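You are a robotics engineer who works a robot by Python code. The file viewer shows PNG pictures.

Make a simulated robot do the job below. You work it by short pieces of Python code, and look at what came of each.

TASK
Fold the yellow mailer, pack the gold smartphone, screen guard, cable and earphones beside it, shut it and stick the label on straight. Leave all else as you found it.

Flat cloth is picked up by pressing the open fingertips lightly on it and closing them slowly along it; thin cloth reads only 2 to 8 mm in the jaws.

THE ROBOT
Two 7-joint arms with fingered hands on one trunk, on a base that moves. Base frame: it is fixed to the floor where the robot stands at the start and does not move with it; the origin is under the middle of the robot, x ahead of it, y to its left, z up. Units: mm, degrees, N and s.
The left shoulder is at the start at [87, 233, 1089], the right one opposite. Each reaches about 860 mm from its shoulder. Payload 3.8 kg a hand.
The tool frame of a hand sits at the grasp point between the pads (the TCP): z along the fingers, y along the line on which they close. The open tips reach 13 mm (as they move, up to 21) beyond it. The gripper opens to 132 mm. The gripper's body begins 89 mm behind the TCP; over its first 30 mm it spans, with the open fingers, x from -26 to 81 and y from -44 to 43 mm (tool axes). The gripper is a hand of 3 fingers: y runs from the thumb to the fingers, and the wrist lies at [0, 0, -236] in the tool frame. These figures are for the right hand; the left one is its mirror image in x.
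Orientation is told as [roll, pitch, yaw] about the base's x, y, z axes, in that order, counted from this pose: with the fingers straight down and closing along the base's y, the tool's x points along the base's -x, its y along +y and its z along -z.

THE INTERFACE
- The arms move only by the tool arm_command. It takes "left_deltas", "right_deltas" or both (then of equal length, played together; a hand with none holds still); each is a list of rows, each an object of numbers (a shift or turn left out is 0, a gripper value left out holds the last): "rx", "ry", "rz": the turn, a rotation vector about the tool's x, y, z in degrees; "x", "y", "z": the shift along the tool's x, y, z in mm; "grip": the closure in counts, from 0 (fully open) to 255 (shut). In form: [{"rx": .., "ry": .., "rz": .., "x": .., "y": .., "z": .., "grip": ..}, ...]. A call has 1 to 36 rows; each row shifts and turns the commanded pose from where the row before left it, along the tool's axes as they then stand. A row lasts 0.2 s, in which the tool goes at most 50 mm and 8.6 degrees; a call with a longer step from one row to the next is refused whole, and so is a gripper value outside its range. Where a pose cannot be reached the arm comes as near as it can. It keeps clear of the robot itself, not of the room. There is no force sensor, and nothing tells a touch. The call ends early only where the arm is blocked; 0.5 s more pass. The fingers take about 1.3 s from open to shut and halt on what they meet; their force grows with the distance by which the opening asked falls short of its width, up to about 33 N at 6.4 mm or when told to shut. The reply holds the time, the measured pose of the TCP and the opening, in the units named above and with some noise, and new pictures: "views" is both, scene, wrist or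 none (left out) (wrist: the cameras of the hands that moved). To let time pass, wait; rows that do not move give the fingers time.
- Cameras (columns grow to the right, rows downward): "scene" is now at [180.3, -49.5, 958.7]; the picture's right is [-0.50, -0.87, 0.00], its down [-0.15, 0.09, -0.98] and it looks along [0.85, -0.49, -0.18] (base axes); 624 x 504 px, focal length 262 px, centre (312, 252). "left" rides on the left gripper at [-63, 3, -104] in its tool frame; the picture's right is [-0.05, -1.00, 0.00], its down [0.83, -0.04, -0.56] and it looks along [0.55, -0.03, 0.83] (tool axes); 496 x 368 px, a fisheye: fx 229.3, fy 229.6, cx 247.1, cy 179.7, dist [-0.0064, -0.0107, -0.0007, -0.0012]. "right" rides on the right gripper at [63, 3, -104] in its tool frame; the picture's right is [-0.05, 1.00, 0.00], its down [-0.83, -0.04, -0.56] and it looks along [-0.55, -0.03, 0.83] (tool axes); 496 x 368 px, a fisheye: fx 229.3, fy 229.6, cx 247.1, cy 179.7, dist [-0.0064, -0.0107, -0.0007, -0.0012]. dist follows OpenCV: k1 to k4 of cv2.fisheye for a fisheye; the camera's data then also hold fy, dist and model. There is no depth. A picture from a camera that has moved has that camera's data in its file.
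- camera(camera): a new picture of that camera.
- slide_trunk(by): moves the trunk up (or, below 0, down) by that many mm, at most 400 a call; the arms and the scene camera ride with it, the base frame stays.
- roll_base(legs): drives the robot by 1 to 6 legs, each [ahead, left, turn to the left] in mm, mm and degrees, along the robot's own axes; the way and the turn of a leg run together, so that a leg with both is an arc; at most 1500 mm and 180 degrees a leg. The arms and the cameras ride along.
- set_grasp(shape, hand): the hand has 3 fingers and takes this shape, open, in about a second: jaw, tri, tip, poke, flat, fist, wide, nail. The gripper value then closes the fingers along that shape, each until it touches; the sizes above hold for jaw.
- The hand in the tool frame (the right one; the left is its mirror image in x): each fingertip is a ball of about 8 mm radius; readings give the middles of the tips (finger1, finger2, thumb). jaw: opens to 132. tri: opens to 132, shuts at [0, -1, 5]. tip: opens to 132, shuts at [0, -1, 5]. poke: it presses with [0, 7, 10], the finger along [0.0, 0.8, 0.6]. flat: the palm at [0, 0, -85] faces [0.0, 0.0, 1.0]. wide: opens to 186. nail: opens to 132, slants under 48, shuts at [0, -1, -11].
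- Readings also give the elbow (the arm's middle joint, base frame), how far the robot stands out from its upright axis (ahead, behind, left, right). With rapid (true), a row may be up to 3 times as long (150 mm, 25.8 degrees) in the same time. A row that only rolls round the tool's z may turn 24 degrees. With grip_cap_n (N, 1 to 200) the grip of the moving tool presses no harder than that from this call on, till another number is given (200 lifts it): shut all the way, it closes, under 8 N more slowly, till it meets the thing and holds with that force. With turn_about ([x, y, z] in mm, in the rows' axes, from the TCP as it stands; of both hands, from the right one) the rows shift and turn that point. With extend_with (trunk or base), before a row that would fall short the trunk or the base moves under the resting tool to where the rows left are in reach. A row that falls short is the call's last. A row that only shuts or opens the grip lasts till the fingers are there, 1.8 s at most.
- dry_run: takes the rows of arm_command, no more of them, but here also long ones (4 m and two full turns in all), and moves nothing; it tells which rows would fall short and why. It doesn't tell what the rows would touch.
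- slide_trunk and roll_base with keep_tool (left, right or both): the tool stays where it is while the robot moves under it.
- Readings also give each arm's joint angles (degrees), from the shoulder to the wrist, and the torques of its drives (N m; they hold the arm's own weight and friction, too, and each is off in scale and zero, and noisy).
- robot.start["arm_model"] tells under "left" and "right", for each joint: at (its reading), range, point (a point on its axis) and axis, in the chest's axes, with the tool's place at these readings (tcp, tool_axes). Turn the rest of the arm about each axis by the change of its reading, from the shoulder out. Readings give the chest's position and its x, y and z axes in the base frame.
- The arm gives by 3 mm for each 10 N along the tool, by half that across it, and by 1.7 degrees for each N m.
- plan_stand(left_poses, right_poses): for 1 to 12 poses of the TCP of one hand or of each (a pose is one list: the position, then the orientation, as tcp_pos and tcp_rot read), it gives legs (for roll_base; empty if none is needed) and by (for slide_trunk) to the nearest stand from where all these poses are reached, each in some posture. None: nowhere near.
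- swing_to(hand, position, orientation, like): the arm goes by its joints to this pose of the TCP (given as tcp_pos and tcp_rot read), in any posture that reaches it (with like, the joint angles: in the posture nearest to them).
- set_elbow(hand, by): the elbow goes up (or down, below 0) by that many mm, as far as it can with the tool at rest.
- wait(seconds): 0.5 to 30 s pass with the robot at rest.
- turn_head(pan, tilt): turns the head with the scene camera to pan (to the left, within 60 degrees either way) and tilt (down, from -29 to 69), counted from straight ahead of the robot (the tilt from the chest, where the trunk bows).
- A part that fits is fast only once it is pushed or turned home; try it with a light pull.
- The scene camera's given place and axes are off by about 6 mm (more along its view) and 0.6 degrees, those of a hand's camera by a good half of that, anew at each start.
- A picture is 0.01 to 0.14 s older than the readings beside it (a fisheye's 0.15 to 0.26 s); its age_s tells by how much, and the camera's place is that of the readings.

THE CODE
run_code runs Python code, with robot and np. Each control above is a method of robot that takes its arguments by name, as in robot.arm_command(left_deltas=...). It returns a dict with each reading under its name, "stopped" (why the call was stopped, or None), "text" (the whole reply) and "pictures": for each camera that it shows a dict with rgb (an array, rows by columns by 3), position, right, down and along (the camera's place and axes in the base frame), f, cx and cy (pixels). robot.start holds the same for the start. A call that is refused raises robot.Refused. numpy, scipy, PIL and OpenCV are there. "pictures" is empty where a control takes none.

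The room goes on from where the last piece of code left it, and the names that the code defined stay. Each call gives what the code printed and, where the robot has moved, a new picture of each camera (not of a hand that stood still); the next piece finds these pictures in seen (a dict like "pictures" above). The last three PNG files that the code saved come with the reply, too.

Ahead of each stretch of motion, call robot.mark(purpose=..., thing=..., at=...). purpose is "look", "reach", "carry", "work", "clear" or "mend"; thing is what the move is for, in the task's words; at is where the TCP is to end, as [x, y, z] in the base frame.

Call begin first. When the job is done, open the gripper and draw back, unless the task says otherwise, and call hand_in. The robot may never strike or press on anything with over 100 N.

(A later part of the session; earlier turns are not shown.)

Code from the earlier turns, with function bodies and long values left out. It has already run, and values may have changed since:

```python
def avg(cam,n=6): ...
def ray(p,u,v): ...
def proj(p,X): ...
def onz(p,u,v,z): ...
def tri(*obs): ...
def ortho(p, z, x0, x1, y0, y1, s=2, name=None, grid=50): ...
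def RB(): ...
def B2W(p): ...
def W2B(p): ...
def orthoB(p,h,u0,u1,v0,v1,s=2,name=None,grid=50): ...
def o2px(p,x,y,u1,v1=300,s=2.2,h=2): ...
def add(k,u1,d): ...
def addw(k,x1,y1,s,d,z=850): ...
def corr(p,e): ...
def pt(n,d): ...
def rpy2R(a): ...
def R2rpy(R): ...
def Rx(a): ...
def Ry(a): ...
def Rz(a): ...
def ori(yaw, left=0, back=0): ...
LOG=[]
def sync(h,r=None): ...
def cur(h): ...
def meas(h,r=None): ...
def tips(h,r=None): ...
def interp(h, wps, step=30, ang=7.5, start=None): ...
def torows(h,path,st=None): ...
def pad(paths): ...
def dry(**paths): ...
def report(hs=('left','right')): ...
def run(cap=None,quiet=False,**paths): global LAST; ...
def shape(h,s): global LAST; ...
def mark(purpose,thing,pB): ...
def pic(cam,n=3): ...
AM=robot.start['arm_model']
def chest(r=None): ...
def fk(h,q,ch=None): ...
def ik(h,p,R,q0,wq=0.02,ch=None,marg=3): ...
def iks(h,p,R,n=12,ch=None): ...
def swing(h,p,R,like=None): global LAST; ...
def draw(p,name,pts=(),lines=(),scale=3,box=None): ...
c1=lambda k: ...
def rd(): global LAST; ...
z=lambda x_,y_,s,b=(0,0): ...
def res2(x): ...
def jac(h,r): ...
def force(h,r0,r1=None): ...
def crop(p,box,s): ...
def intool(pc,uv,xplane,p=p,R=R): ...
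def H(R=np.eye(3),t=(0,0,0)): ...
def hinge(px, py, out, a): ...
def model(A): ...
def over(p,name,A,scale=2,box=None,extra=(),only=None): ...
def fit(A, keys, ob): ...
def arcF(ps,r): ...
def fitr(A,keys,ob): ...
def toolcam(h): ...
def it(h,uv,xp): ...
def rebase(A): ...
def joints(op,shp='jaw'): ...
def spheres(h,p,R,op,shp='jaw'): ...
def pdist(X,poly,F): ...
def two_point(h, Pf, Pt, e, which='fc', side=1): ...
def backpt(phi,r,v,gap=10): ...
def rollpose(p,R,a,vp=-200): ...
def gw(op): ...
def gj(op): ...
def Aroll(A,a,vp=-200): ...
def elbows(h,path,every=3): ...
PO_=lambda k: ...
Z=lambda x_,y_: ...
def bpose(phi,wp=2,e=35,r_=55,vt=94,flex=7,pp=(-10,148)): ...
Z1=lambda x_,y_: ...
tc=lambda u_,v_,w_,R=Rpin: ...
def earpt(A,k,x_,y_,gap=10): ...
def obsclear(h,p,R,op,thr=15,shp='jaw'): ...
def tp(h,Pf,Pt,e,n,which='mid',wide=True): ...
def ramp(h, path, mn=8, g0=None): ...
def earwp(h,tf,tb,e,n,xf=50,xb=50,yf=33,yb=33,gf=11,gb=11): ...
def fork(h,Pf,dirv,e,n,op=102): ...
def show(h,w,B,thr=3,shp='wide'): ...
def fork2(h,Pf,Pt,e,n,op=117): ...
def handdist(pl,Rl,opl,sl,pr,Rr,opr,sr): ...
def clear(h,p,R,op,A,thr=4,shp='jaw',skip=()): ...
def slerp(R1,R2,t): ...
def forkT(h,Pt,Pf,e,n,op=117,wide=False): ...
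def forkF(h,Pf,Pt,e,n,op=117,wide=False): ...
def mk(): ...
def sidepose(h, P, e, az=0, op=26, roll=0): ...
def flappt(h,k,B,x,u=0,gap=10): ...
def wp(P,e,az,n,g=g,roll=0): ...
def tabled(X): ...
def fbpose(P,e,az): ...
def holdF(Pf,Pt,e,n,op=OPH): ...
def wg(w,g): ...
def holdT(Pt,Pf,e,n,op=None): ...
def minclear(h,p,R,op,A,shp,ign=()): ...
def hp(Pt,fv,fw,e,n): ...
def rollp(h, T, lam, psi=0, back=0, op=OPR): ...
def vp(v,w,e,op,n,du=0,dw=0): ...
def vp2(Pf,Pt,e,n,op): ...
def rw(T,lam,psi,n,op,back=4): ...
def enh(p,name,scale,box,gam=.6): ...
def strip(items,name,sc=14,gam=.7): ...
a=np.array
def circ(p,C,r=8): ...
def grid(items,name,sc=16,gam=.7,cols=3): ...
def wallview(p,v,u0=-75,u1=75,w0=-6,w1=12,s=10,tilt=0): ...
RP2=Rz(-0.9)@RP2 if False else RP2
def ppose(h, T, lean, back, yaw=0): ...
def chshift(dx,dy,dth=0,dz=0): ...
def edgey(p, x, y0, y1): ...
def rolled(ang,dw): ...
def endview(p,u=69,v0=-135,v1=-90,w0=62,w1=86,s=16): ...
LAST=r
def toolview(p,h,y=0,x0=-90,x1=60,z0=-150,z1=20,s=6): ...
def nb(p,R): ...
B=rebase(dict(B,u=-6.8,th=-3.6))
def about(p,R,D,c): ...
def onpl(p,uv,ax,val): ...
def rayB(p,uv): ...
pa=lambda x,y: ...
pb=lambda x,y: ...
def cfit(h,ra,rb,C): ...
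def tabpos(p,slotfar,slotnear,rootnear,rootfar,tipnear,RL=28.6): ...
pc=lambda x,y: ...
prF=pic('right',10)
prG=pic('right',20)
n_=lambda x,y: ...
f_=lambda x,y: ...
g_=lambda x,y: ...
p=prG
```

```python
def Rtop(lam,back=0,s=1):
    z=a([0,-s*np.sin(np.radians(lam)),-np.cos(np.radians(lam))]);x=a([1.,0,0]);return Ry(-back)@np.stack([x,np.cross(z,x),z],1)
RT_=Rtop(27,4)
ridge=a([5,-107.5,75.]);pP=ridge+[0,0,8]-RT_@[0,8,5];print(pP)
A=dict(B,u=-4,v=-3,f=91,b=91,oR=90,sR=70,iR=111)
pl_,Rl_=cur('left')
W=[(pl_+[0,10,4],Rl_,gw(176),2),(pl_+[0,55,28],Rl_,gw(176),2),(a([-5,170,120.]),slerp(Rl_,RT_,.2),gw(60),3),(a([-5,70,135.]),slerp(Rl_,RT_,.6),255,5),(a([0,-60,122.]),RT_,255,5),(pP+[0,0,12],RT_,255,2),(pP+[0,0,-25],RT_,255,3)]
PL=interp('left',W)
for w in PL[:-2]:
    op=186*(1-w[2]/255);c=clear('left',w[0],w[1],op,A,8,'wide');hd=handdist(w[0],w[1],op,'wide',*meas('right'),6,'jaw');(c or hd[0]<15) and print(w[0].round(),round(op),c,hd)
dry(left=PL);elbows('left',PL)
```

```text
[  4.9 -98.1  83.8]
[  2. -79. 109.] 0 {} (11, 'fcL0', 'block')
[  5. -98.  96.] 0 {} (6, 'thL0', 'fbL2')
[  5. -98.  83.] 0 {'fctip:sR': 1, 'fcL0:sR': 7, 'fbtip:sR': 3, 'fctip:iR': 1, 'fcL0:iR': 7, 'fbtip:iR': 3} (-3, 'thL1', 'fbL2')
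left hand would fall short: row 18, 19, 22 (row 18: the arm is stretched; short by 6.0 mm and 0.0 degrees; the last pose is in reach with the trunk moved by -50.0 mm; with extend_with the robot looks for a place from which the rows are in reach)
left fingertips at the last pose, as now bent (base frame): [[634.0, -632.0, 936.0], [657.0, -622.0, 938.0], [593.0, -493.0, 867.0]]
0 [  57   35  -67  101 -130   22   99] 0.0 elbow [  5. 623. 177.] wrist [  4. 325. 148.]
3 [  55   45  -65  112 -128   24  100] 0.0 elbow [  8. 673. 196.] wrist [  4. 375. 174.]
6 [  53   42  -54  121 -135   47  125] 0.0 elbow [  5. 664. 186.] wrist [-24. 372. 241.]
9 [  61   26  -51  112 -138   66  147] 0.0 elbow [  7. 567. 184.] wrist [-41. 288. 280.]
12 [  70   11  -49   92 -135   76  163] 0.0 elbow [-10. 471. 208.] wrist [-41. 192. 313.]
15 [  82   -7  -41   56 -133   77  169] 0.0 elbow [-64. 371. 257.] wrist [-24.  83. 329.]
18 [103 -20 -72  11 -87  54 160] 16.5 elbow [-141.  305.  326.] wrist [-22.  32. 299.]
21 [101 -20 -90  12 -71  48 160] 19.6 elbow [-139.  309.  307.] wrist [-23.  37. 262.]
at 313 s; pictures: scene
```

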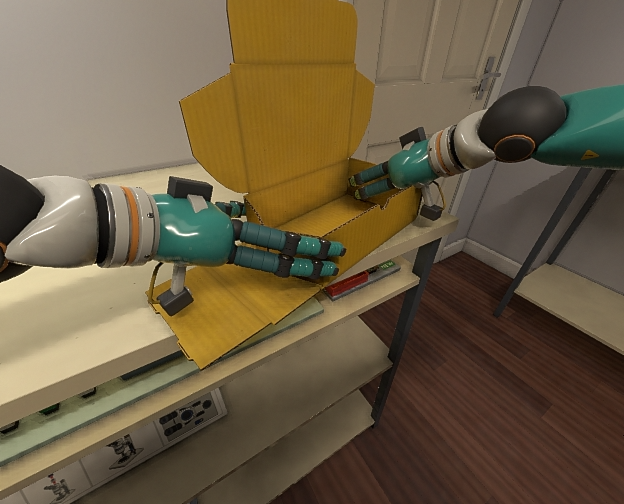

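```python
enh(prG,'r.png',8,(200,215,300,360),.7)
for uv in[(259,240),(245,285),(226,344)]: print([onpl(prG,uv,2,w).round(1) for w in(72,75)])
A=dict(B,u=-5,v=-2.7,th=-1,f=91,b=91.5,oR=90,sR=70,iR=111)
def Rgen(lam,yaw,roll):
    z=a([0,-np.sin(np.radians(lam)),-np.cos(np.radians(lam))]);y=a([-1.,0,0]);R=np.stack([np.cross(y,z),y,z],1)
    return Rz(yaw)@R@Rz(roll)
res=[]
m_,F_=model(A)
for lam in(45,52,60):
 for yaw in(0,10,20):
  for roll in(-30,-15,0,15,30):
   for u in(-5,5,15,25):
    R=Rgen(lam,yaw,roll);T=a([[-12,8,5],[12,8,5],[0,-9,4]])@R.T;i=T[:,2].argmin();p=a([u,-109,81.])-T[i]
    hd=handdist(p,R,0,'jaw',*meas('right'),6,'jaw');c=clear('left',p,R,0,A,30,'jaw');lid=min([v for k,v in c.items() if k.split(':')[1] in('lid','b','dR','tuck','dL')]+[30])
    res.append((min(hd[0],lid),lam,yaw,roll,u,hd,lid,i,np.sort(T[:,2]-T[i,2])[1].round()))
for r in sorted(res,key=lambda r:-r[0])[:22]: print(r)
```

```text
[array([  48.8, -111.9,   72. ]), array([  58.6, -112.9,   75. ])]
[array([ -10.5, -111.3,   72. ]), array([  -5. , -112.3,   75. ])]
[array([ -44.3, -110.7,   72. ]), array([ -41.2, -111.7,   75. ])]
(3, 60, 10, -30, 5, (3, 'fcL2', 'block'), 12, np.int64(0), np.float64(2.0))
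(2, 45, 20, -30, 15, (2, 'fcL2', 'block'), 10, np.int64(0), np.float64(2.0))
(2, 60, 10, -30, 15, (10, 'fcL2', 'block'), 2, np.int64(0), np.float64(2.0))
(2, 60, 20, -30, 15, (2, 'fcL2', 'block'), 12, np.int64(0), np.float64(2.0))
(2, 60, 20, -30, 25, (11, 'fcL2', 'block'), 2, np.int64(0), np.float64(2.0))
(1, 45, 10, -30, 15, (6, 'fcL2', 'block'), 1, np.int64(0), np.float64(2.0))
(1, 52, 10, -30, 15, (7, 'fcL2', 'block'), 1, np.int64(0), np.float64(2.0))
(1, 52, 10, -15, 5, (1, 'fcL2', 'block'), 8, np.int64(0), np.float64(6.0))
(1, 52, 20, -30, 15, (1, 'fcL2', 'block'), 11, np.int64(0), np.float64(2.0))
(1, 52, 20, -30, 25, (10, 'fcL2', 'block'), 1, np.int64(0), np.float64(2.0))
(1, 60, 20, -15, 15, (1, 'fcL2', 'palm'), 8, np.int64(0), np.float64(7.0))
(0, 45, 20, -30, 25, (11, 'fcL2', 'block'), 0, np.int64(0), np.float64(2.0))
(0, 52, 0, -15, 5, (4, 'fcL1', 'palm'), 0, np.int64(0), np.float64(6.0))
(0, 52, 10, -30, 5, (0, 'fcL2', 'block'), 11, np.int64(0), np.float64(2.0))
(0, 60, 0, -30, -5, (0, 'fcL1', 'palm'), 8, np.int64(0), np.float64(2.0))
(0, 60, 0, -15, 5, (0, 'fcL2', 'palm'), 0, np.int64(0), np.float64(7.0))
(-1, 45, 0, -15, 5, (4, 'fcL1', 'block'), -1, np.int64(0), np.float64(6.0))
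(-1, 45, 0, 0, 5, (-1, 'fbL1', 'block'), 2, np.int64(0), np.float64(9.0))
(-1, 45, 0, 30, 15, (2, 'fcL1', 'fbL2'), -1, np.int64(0), np.float64(14.0))
(-1, 45, 20, 0, 15, (-1, 'fcL2', 'block'), 4, np.int64(0), np.float64(9.0))
(-1, 52, 0, -30, -5, (-1, 'fcL1', 'block'), 8, np.int64(0), np.float64(2.0))
(-1, 52, 0, 0, 5, (-1, 'fcL2', 'palm'), 2, np.int64(0), np.float64(10.0))
at 313 s; pictures: r.png
```

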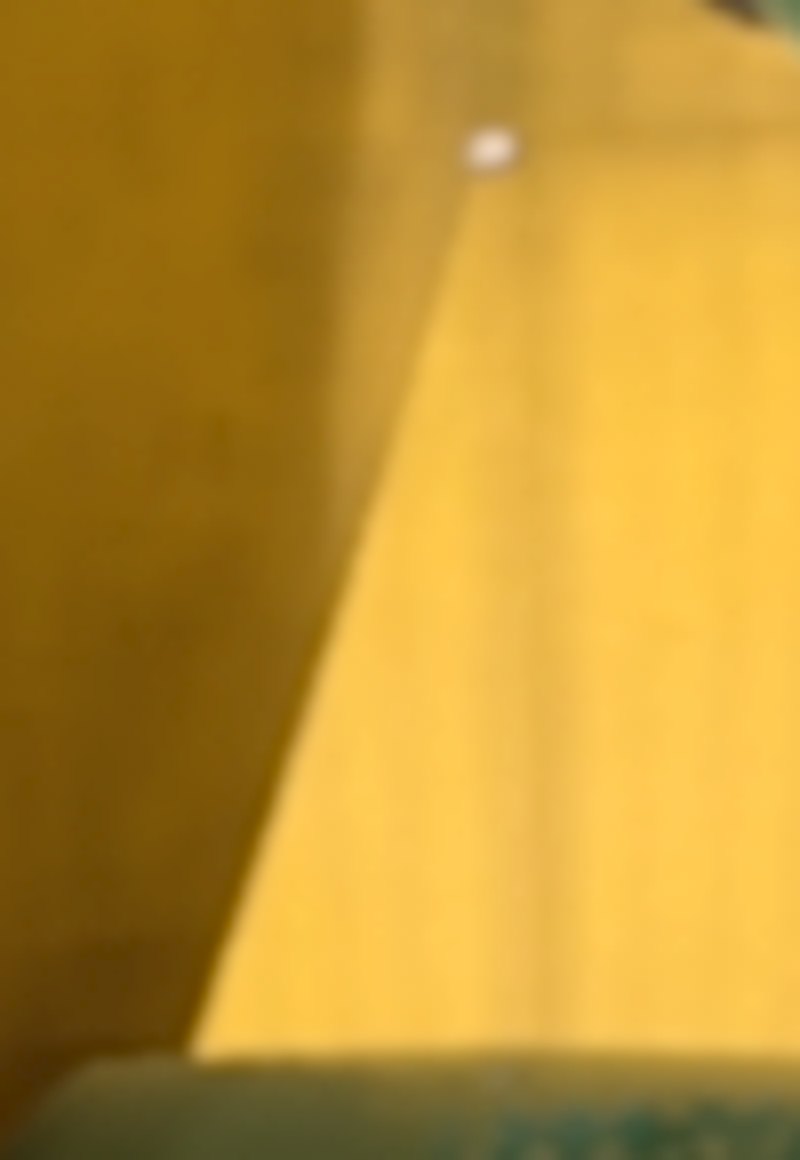

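```python
RT_=Rgen(58,12,-24);T=a([[-12,8,5],[12,8,5],[0,-9,4]])@RT_.T;print(T.round(1))
pP=a([12,-111.5,83.])-T[0];print(pP)
pl_,Rl_=cur('left')
W=[(pl_+[0,10,4],Rl_,gw(176),2),(pl_+[0,55,28],Rl_,gw(176),2),(a([-2,172,112.]),slerp(Rl_,RT_,.2),gw(70),3),(a([-2,80,128.]),slerp(Rl_,RT_,.7),255,3),(pP+[-6,42,36],RT_,255,4),(pP+[0,0,14],RT_,255,2),(pP+[0,0,7],RT_,255,1)]
PL=ramp('left',interp('left',W))
for w in PL+[(pP,RT_,255),(pP+[0,0,-4],RT_,255)]:
    op=186*(1-w[2]/255);c=clear('left',w[0],w[1],op,A,8,'wide');hd=handdist(w[0],w[1],op,'wide',*meas('right'),6,'jaw');(c or hd[0]<15) and print(w[0].round(),round(op),c,hd)
dry(left=PL+interp('left',[(pP+[0,0,-30],RT_,255,3)],start=PL[-1]));elbows('left',PL)
```

```text
[[-11.9  -2.7  -9.2]
 [  0.1 -12.    9.4]
 [  8.3   0.3  -5.2]]
[  23.9 -108.8   92.2]
[  0. 110.  49.] 149 {'fctip:f': 1, 'fcL0:f': 5, 'fbtip:f': -1, 'fbL0:f': -2, 'fbL1:f': 6, 'thtip:b': 6, 'thL0:b': 5, 'fctip:efL': 1, 'fcL0:efL': 4, 'fbtip:efL': 1, 'fbL0:efL': -2, 'fbL1:efL': 5, 'thtip:ebL': 7, 'thL0:ebL': 5} (159, 'fbtip', 'palm')
[  0. 115.  51.] 158 {'fbtip:f': 5, 'fbL0:f': 6, 'fbtip:efL': 5, 'fbL0:efL': 5} (167, 'fbtip', 'palm')
[ -2. 111. 123.] 56 {'thL1:dL': 8, 'thL2:dL': 7} (148, 'fbtip', 'palm')
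[ 13. -30. 128.] 28 {'thL2:lid': 8} (33, 'fctip', 'palm')
[ 18. -67. 128.] 21 {'thL1:lid': 7, 'thL2:lid': 6} (25, 'fcL0', 'palm')
[ 21. -88. 117.] 14 {'thL1:lid': 6, 'thL2:lid': 4} (13, 'fcL1', 'block')
[  24. -109.  106.] 7 {'thL1:lid': 5, 'thL2:lid': 3} (4, 'fcL1', 'block')
[  24. -109.   99.] 0 {'thL1:lid': 7, 'thL2:lid': 5, 'fctip:sR': 7} (4, 'fcL2', 'block')
[  24. -109.   92.] 0 {'thL1:lid': 7, 'thL2:lid': 5, 'fctip:oR': 7, 'fctip:sR': 1, 'fcL0:sR': 5, 'thtip:sR': 5, 'fctip:iR': 1, 'fcL0:iR': 6, 'thtip:iR': 5} (3, 'fcL2', 'block')
[  24. -109.   88.] 0 {'thL1:lid': 7, 'thL2:lid': 5, 'fctip:oR': 4, 'fctip:sR': -3, 'fcL0:sR': 1, 'thtip:sR': 1, 'thL0:sR': 5, 'fctip:iR': -3, 'fcL0:iR': 2, 'thtip:iR': 1, 'thL0:iR': 5} (4, 'fcL2', 'block')
every row is in reach
left fingertips at the last pose, as now bent (base frame): [[586.0, -618.0, 924.0], [600.0, -622.0, 943.0], [691.0, -506.0, 879.0]]
0 [  57   35  -67  101 -130   22   99] 0.0 elbow [  5. 623. 177.] wrist [  4. 325. 148.]
3 [  55   45  -65  112 -128   24  100] 0.0 elbow [  8. 673. 196.] wrist [  4. 375. 174.]
6 [  53   46  -58  119 -132   33  111] 0.0 elbow [  5. 683. 195.] wrist [ -8. 385. 215.]
9 [  58   26  -53  108 -142   51  131] 0.0 elbow [ -2. 572. 168.] wrist [-32. 284. 244.]
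12 [  68    8  -53   81 -143   48  133] 0.0 elbow [-24. 461. 192.] wrist [-26. 168. 251.]
15 [  77   -6  -52   51 -137   37  126] 0.0 elbow [-67. 382. 226.] wrist [-18.  87. 231.]
16 [  76   -7  -53   50 -137   36  125] 0.0 elbow [-69. 382. 223.] wrist [-18.  87. 224.]
at 313 s; pictures: scene
```

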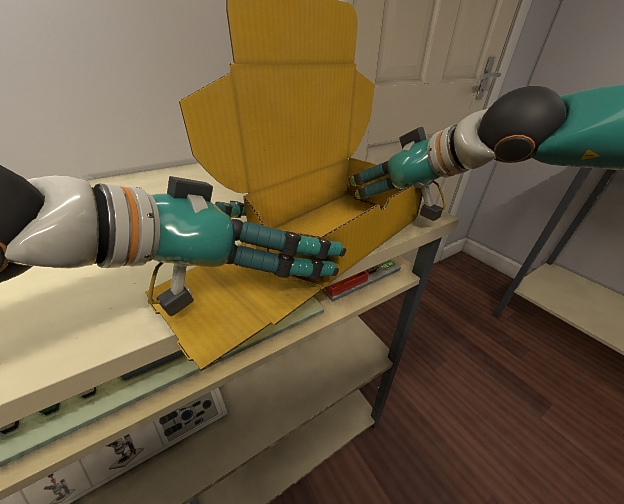

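```python
PL=interp('left',W);ops=[176,176,176,176,140,100,60,25,0]
PL=[(w[0],w[1],gw(ops[min(i,8)])) for i,w in enumerate(PL)]
for i,w in enumerate(PL):
    op=ops[min(max(i-1,0),8)];c=clear('left',w[0],w[1],op,A,3,'wide');c and print(i,w[0].round(),op,c)
mark('work','top of the right side wall, to click its tabs',pP)
run(left=PL,cap=200);report(['right']);r4=LAST
prH=pic('right',10);pl=pic('left',6);ps=pic('scene',6)
enh(prH,'r.png',3,(0,0,496,368),.7);enh(pl,'l.png',4,(90,20,420,280),.7);over(ps,'s.png',A,5,(190,100,470,340))
```

```text
left at [  17.6 -109.9  106.2] err [-6.3 -1.   7. ] rot [-0.1 -0.4  0.3] w 73.1 q [  76   -7  -52   51 -140   38  127] 
   tips [[-15.6, -122.7, 105.8], [-2.9, -131.2, 124.1], [68.3, -91.9, 83.0]]
right at [  32.  -111.5   29.4] err [ 1.8  1.3 23.5] rot [-1.2  2.9 -0.4] w 13.8 q [  25   63  -32  105 -148   34  126] 
   tips [[27.2, -106.4, 18.7], [41.5, -106.1, 37.9], [32.5, -125.8, 27.5]]
at 320 s; pictures: scene, left, r.png, l.png, s.png
```

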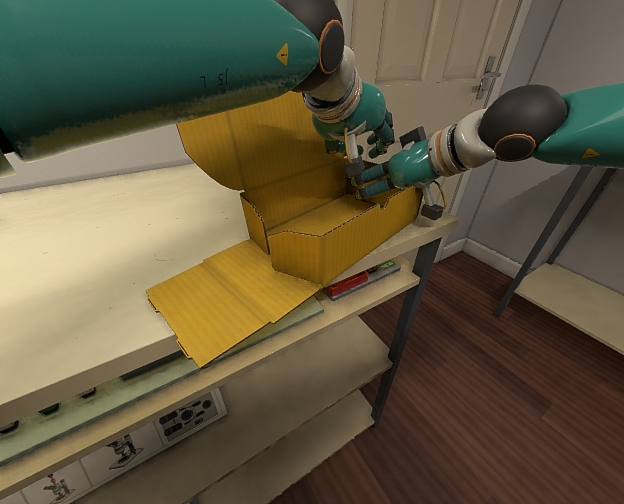

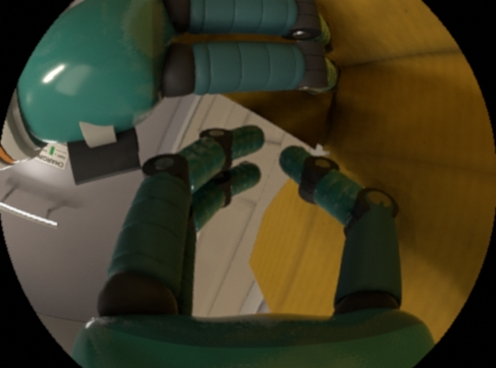

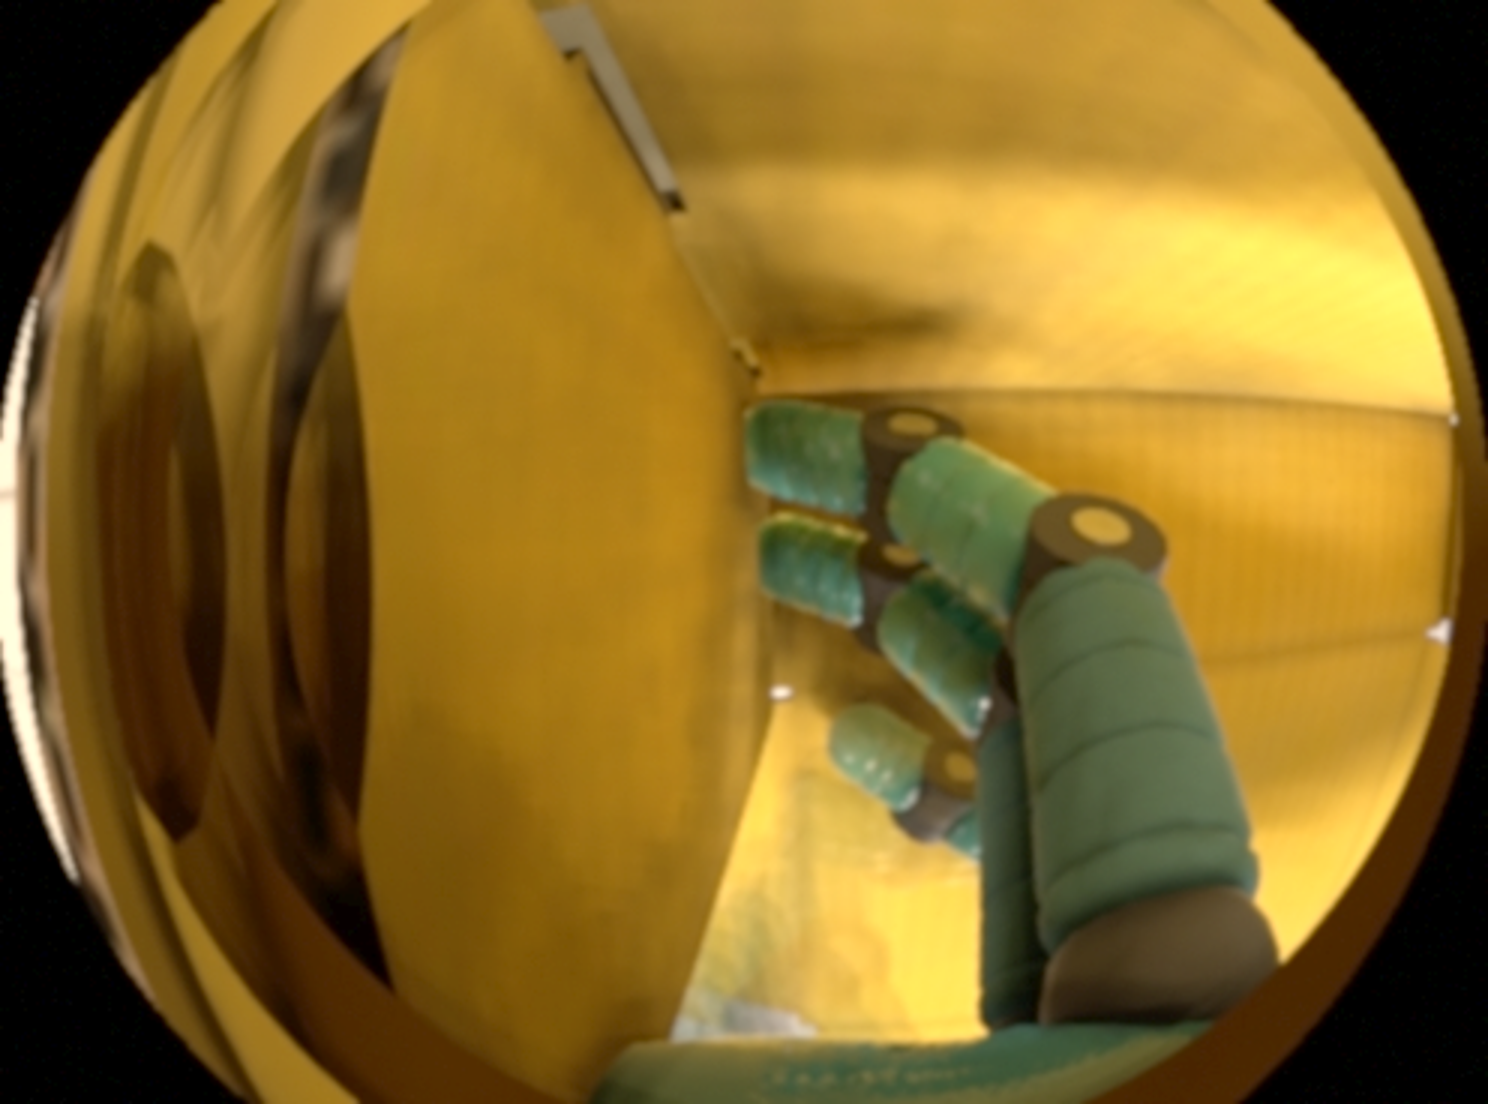

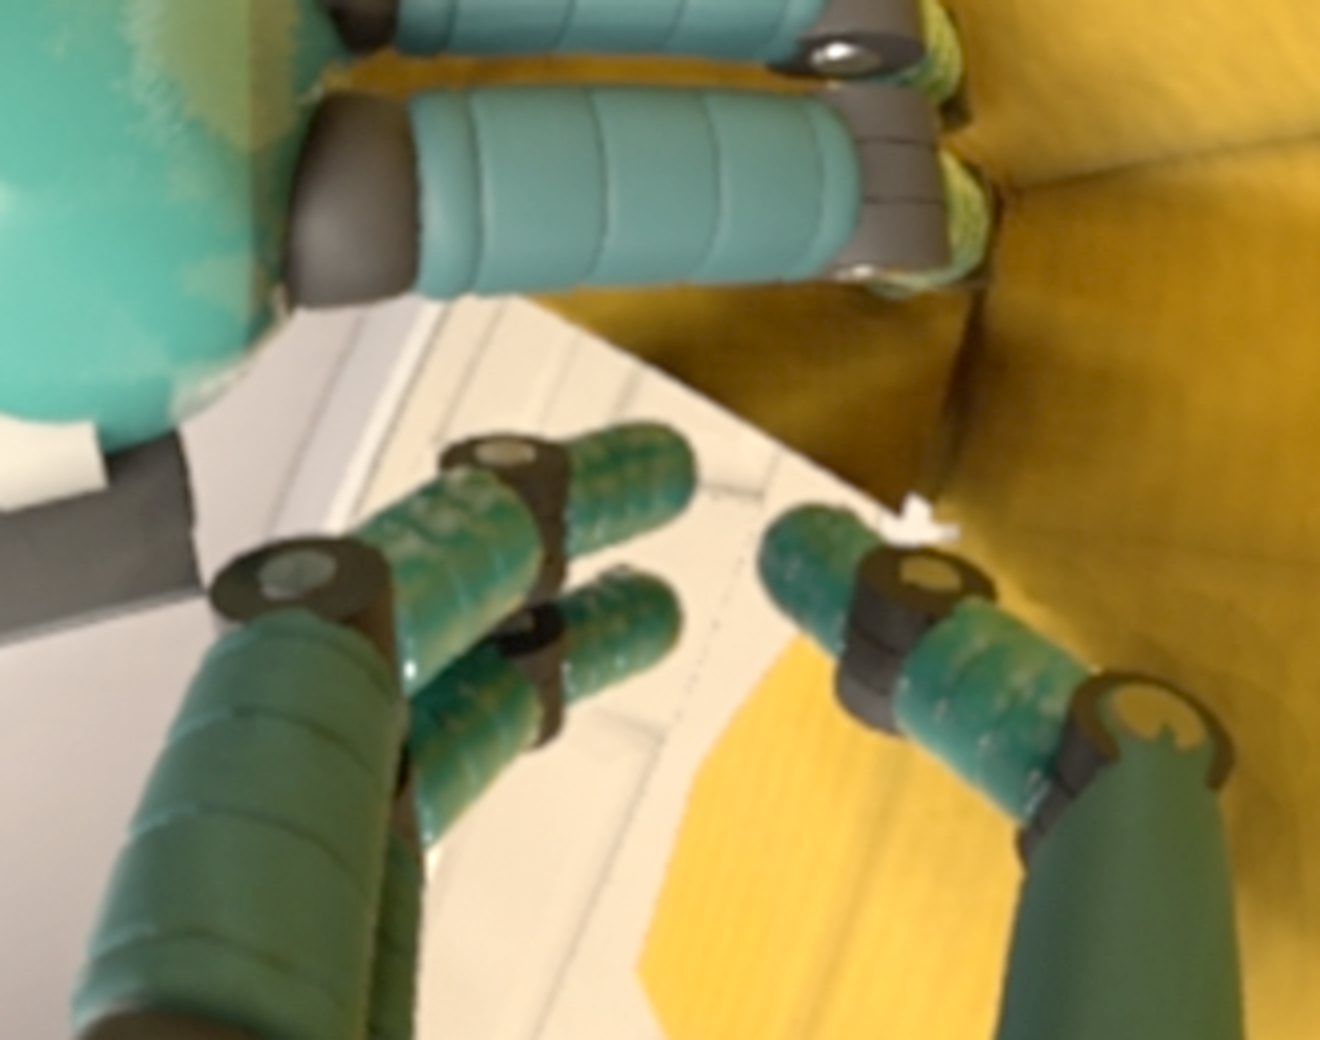

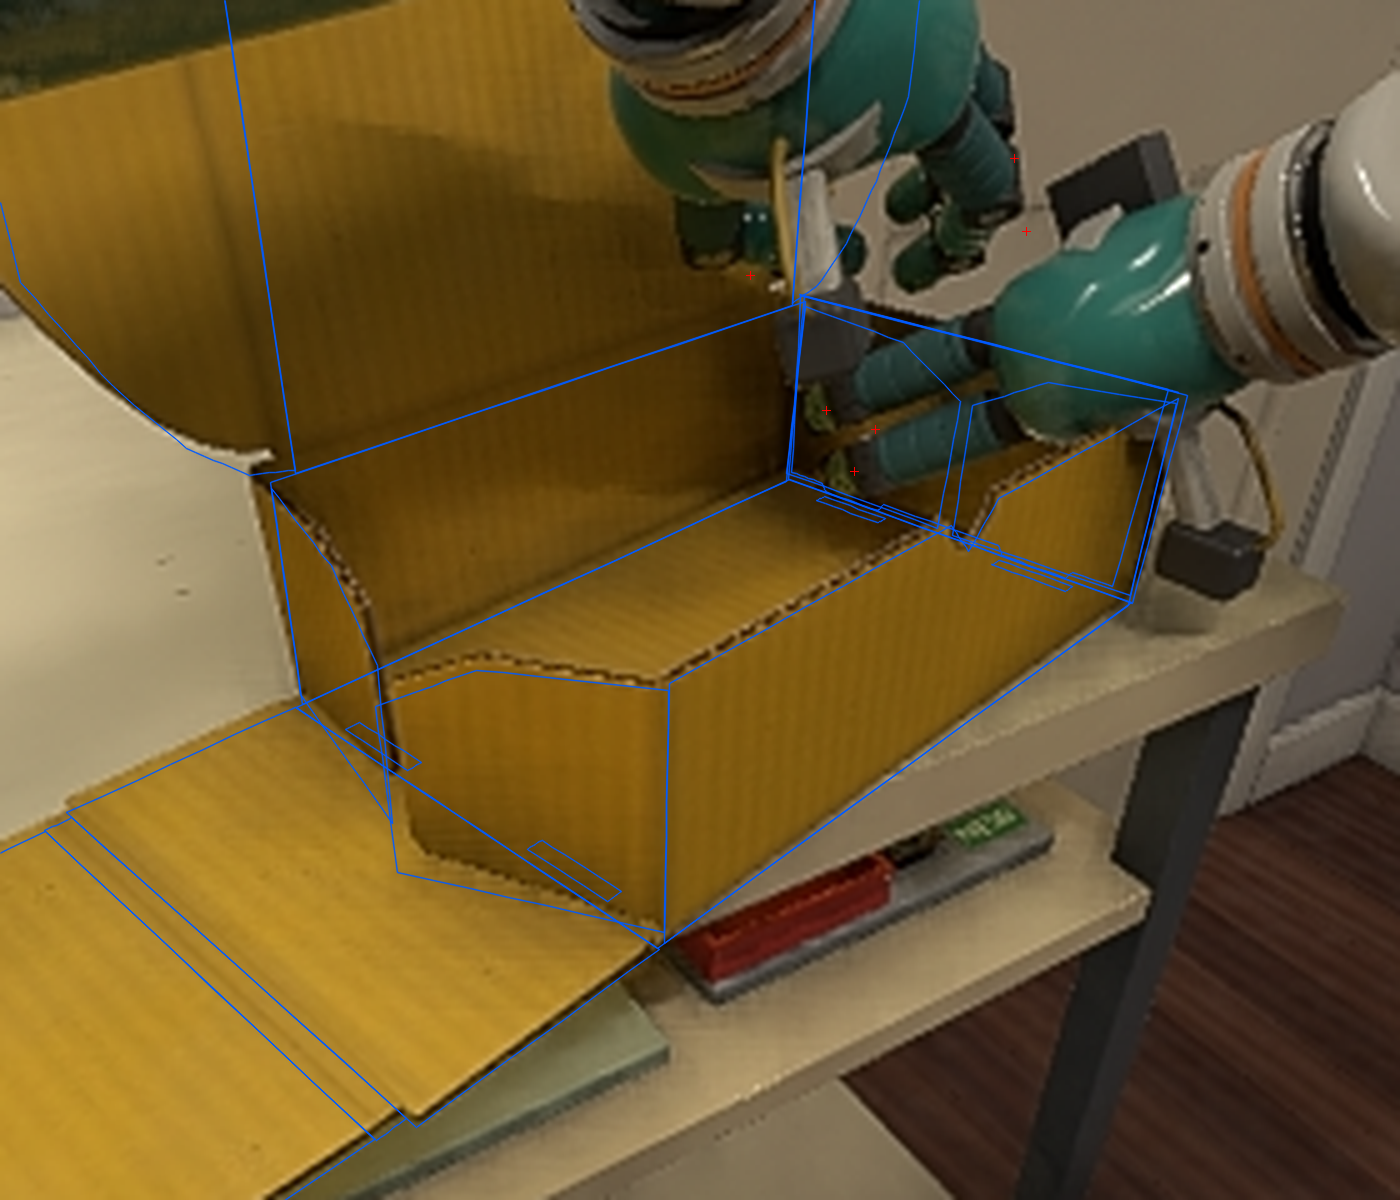

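```python
rd();report();print(LAST['left_fingertips'])
prH=pic('right',10);pl=pic('left',6);ps=pic('scene',6)
enh(prH,'r.png',3,(0,0,496,368),.7);enh(pl,'l.png',4,(90,20,420,280),.7);over(ps,'s.png',A,5,(190,100,470,340))
```

```text
left at [  24.  -108.9  100.3] err [ 0.1 -0.1  1.1] rot [-0.  -0.3  0.1] w 0.0 q [  76   -7  -52   50 -138   37  125] 
   tips [[16.6, -109.9, 89.5], [27.7, -118.1, 108.0], [34.6, -107.9, 94.4]]
right at [  32.1 -111.6   29.3] err [ 1.9  1.2 23.4] rot [-1.   2.8 -0.3] w 13.8 q [  25   63  -31  105 -148   34  126] 
   tips [[27.3, -106.4, 18.6], [41.6, -106.2, 37.8], [32.6, -125.8, 27.4]]
[[-11.7, 3.0, 5.2], [11.4, 3.2, 4.2], [0.3, -11.4, 4.2]]
at 321 s; pictures: scene, left, r.png, l.png, s.png
```

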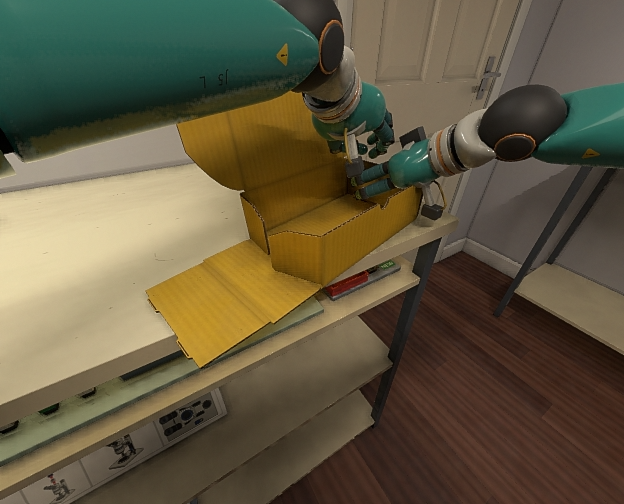

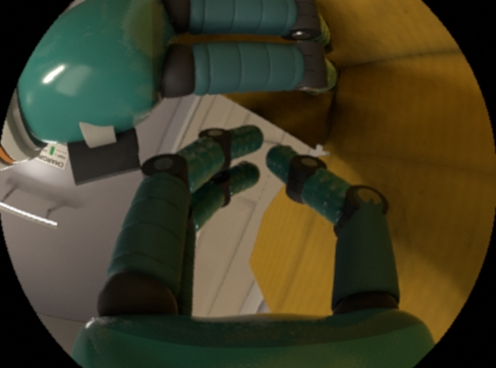

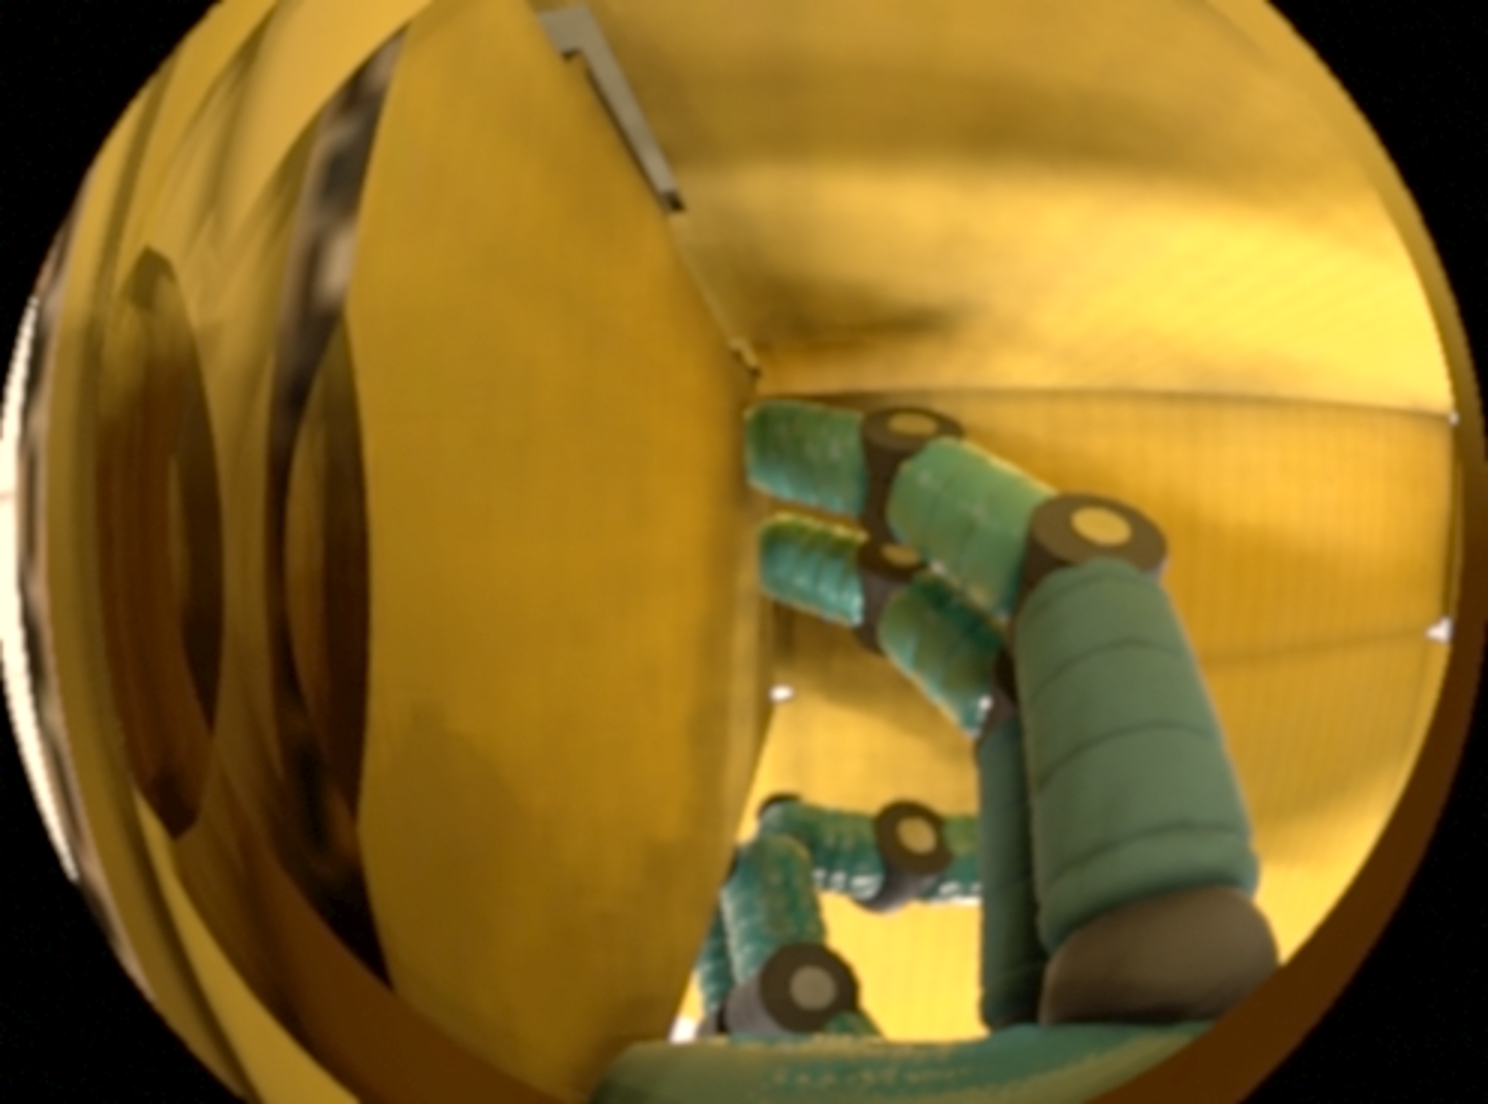

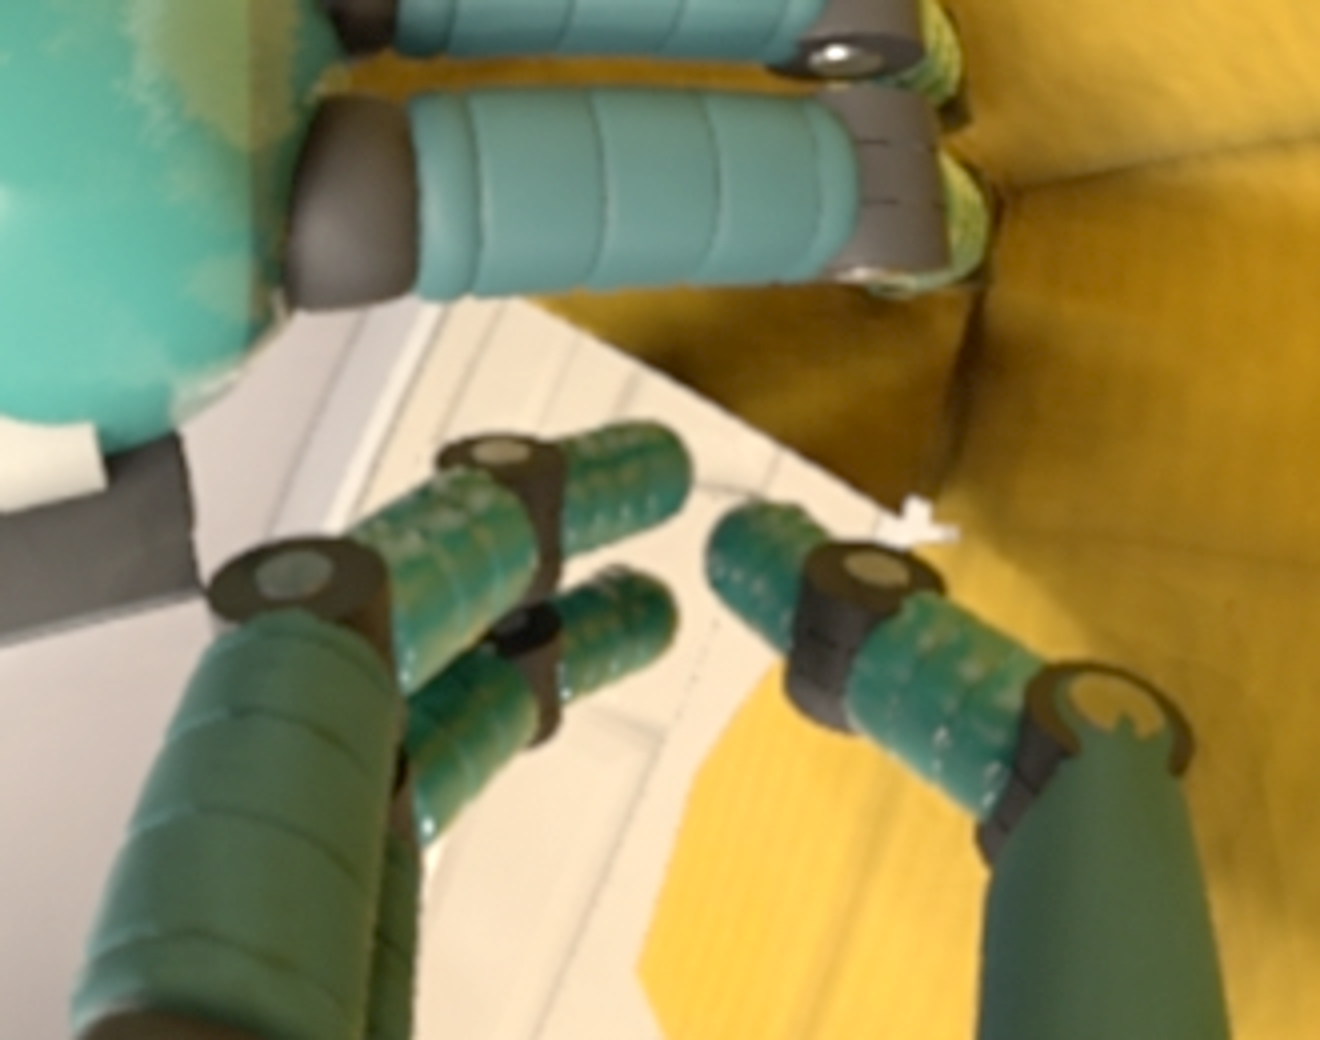

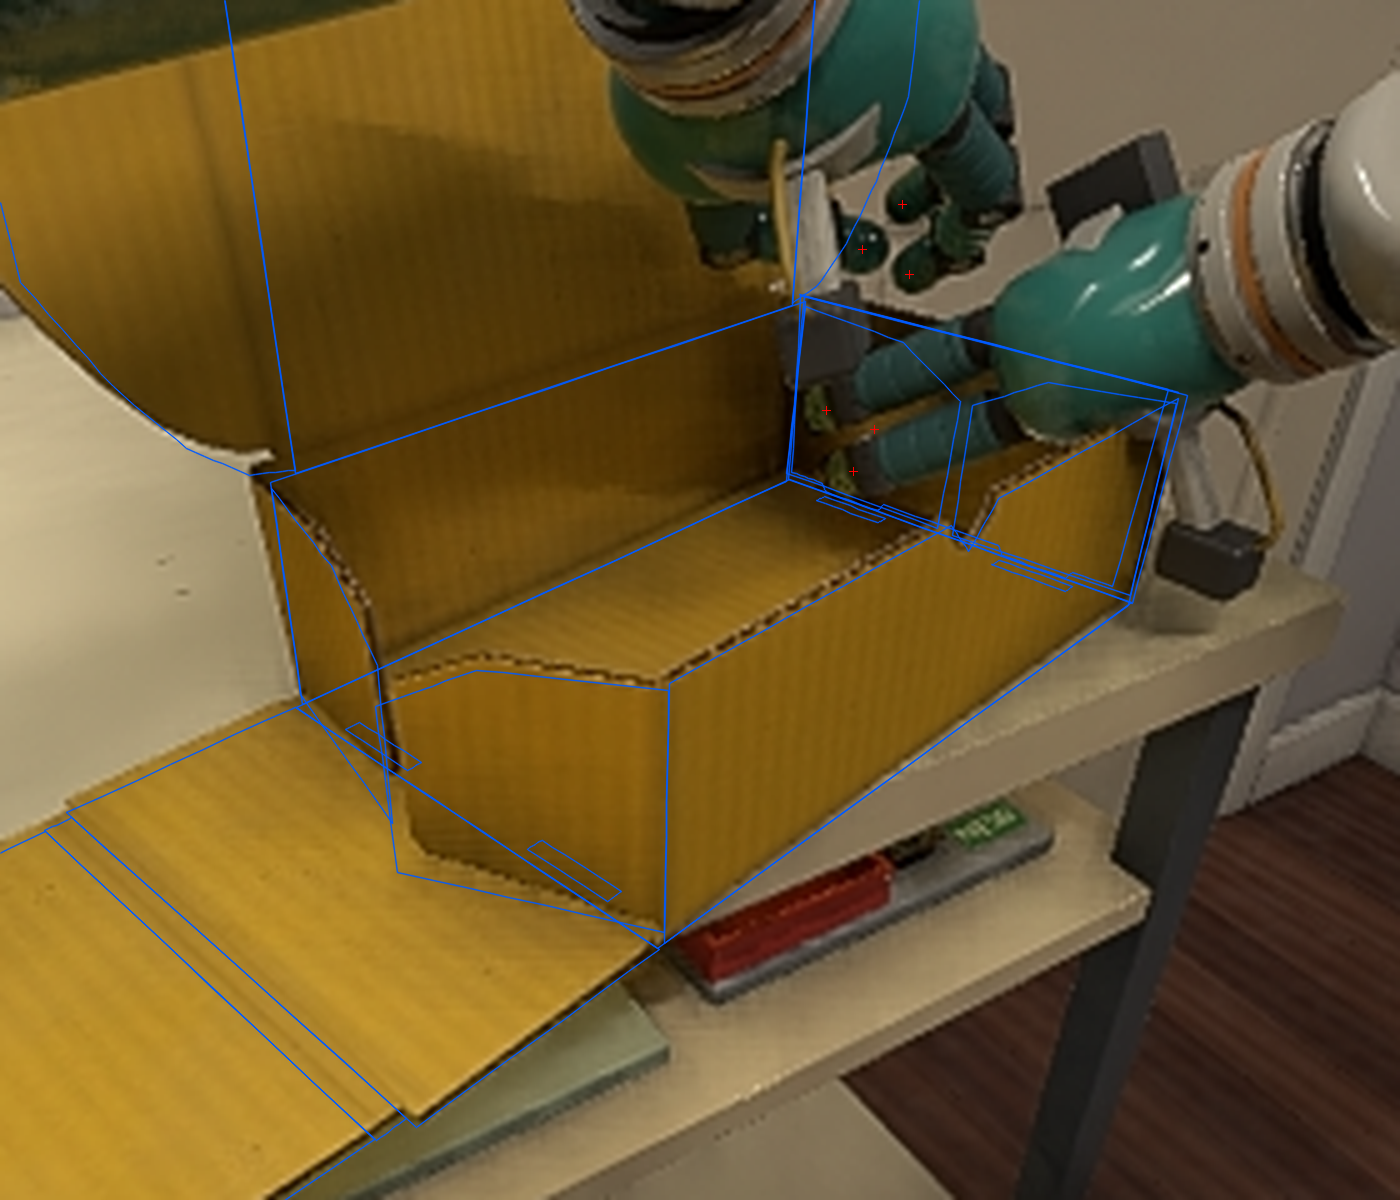

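```python
pe=dict(prH,rgb=((prH['rgb']/255.)**.7*255).clip(0,255))
draw(pe,'r.png',list(tips('left')),[np.array([[-60,-112.3,75],[60,-112.3,75]]),np.array([[16.6,-109.9,89.5],[16.6,-109.9,75]])],10,(220,220,320,350))
grid([(prG,(165,0,245,90)),(prH,(165,0,245,90))],'r2.png',12,1,2)
```

```text
at 321 s; pictures: r.png, r2.png
```

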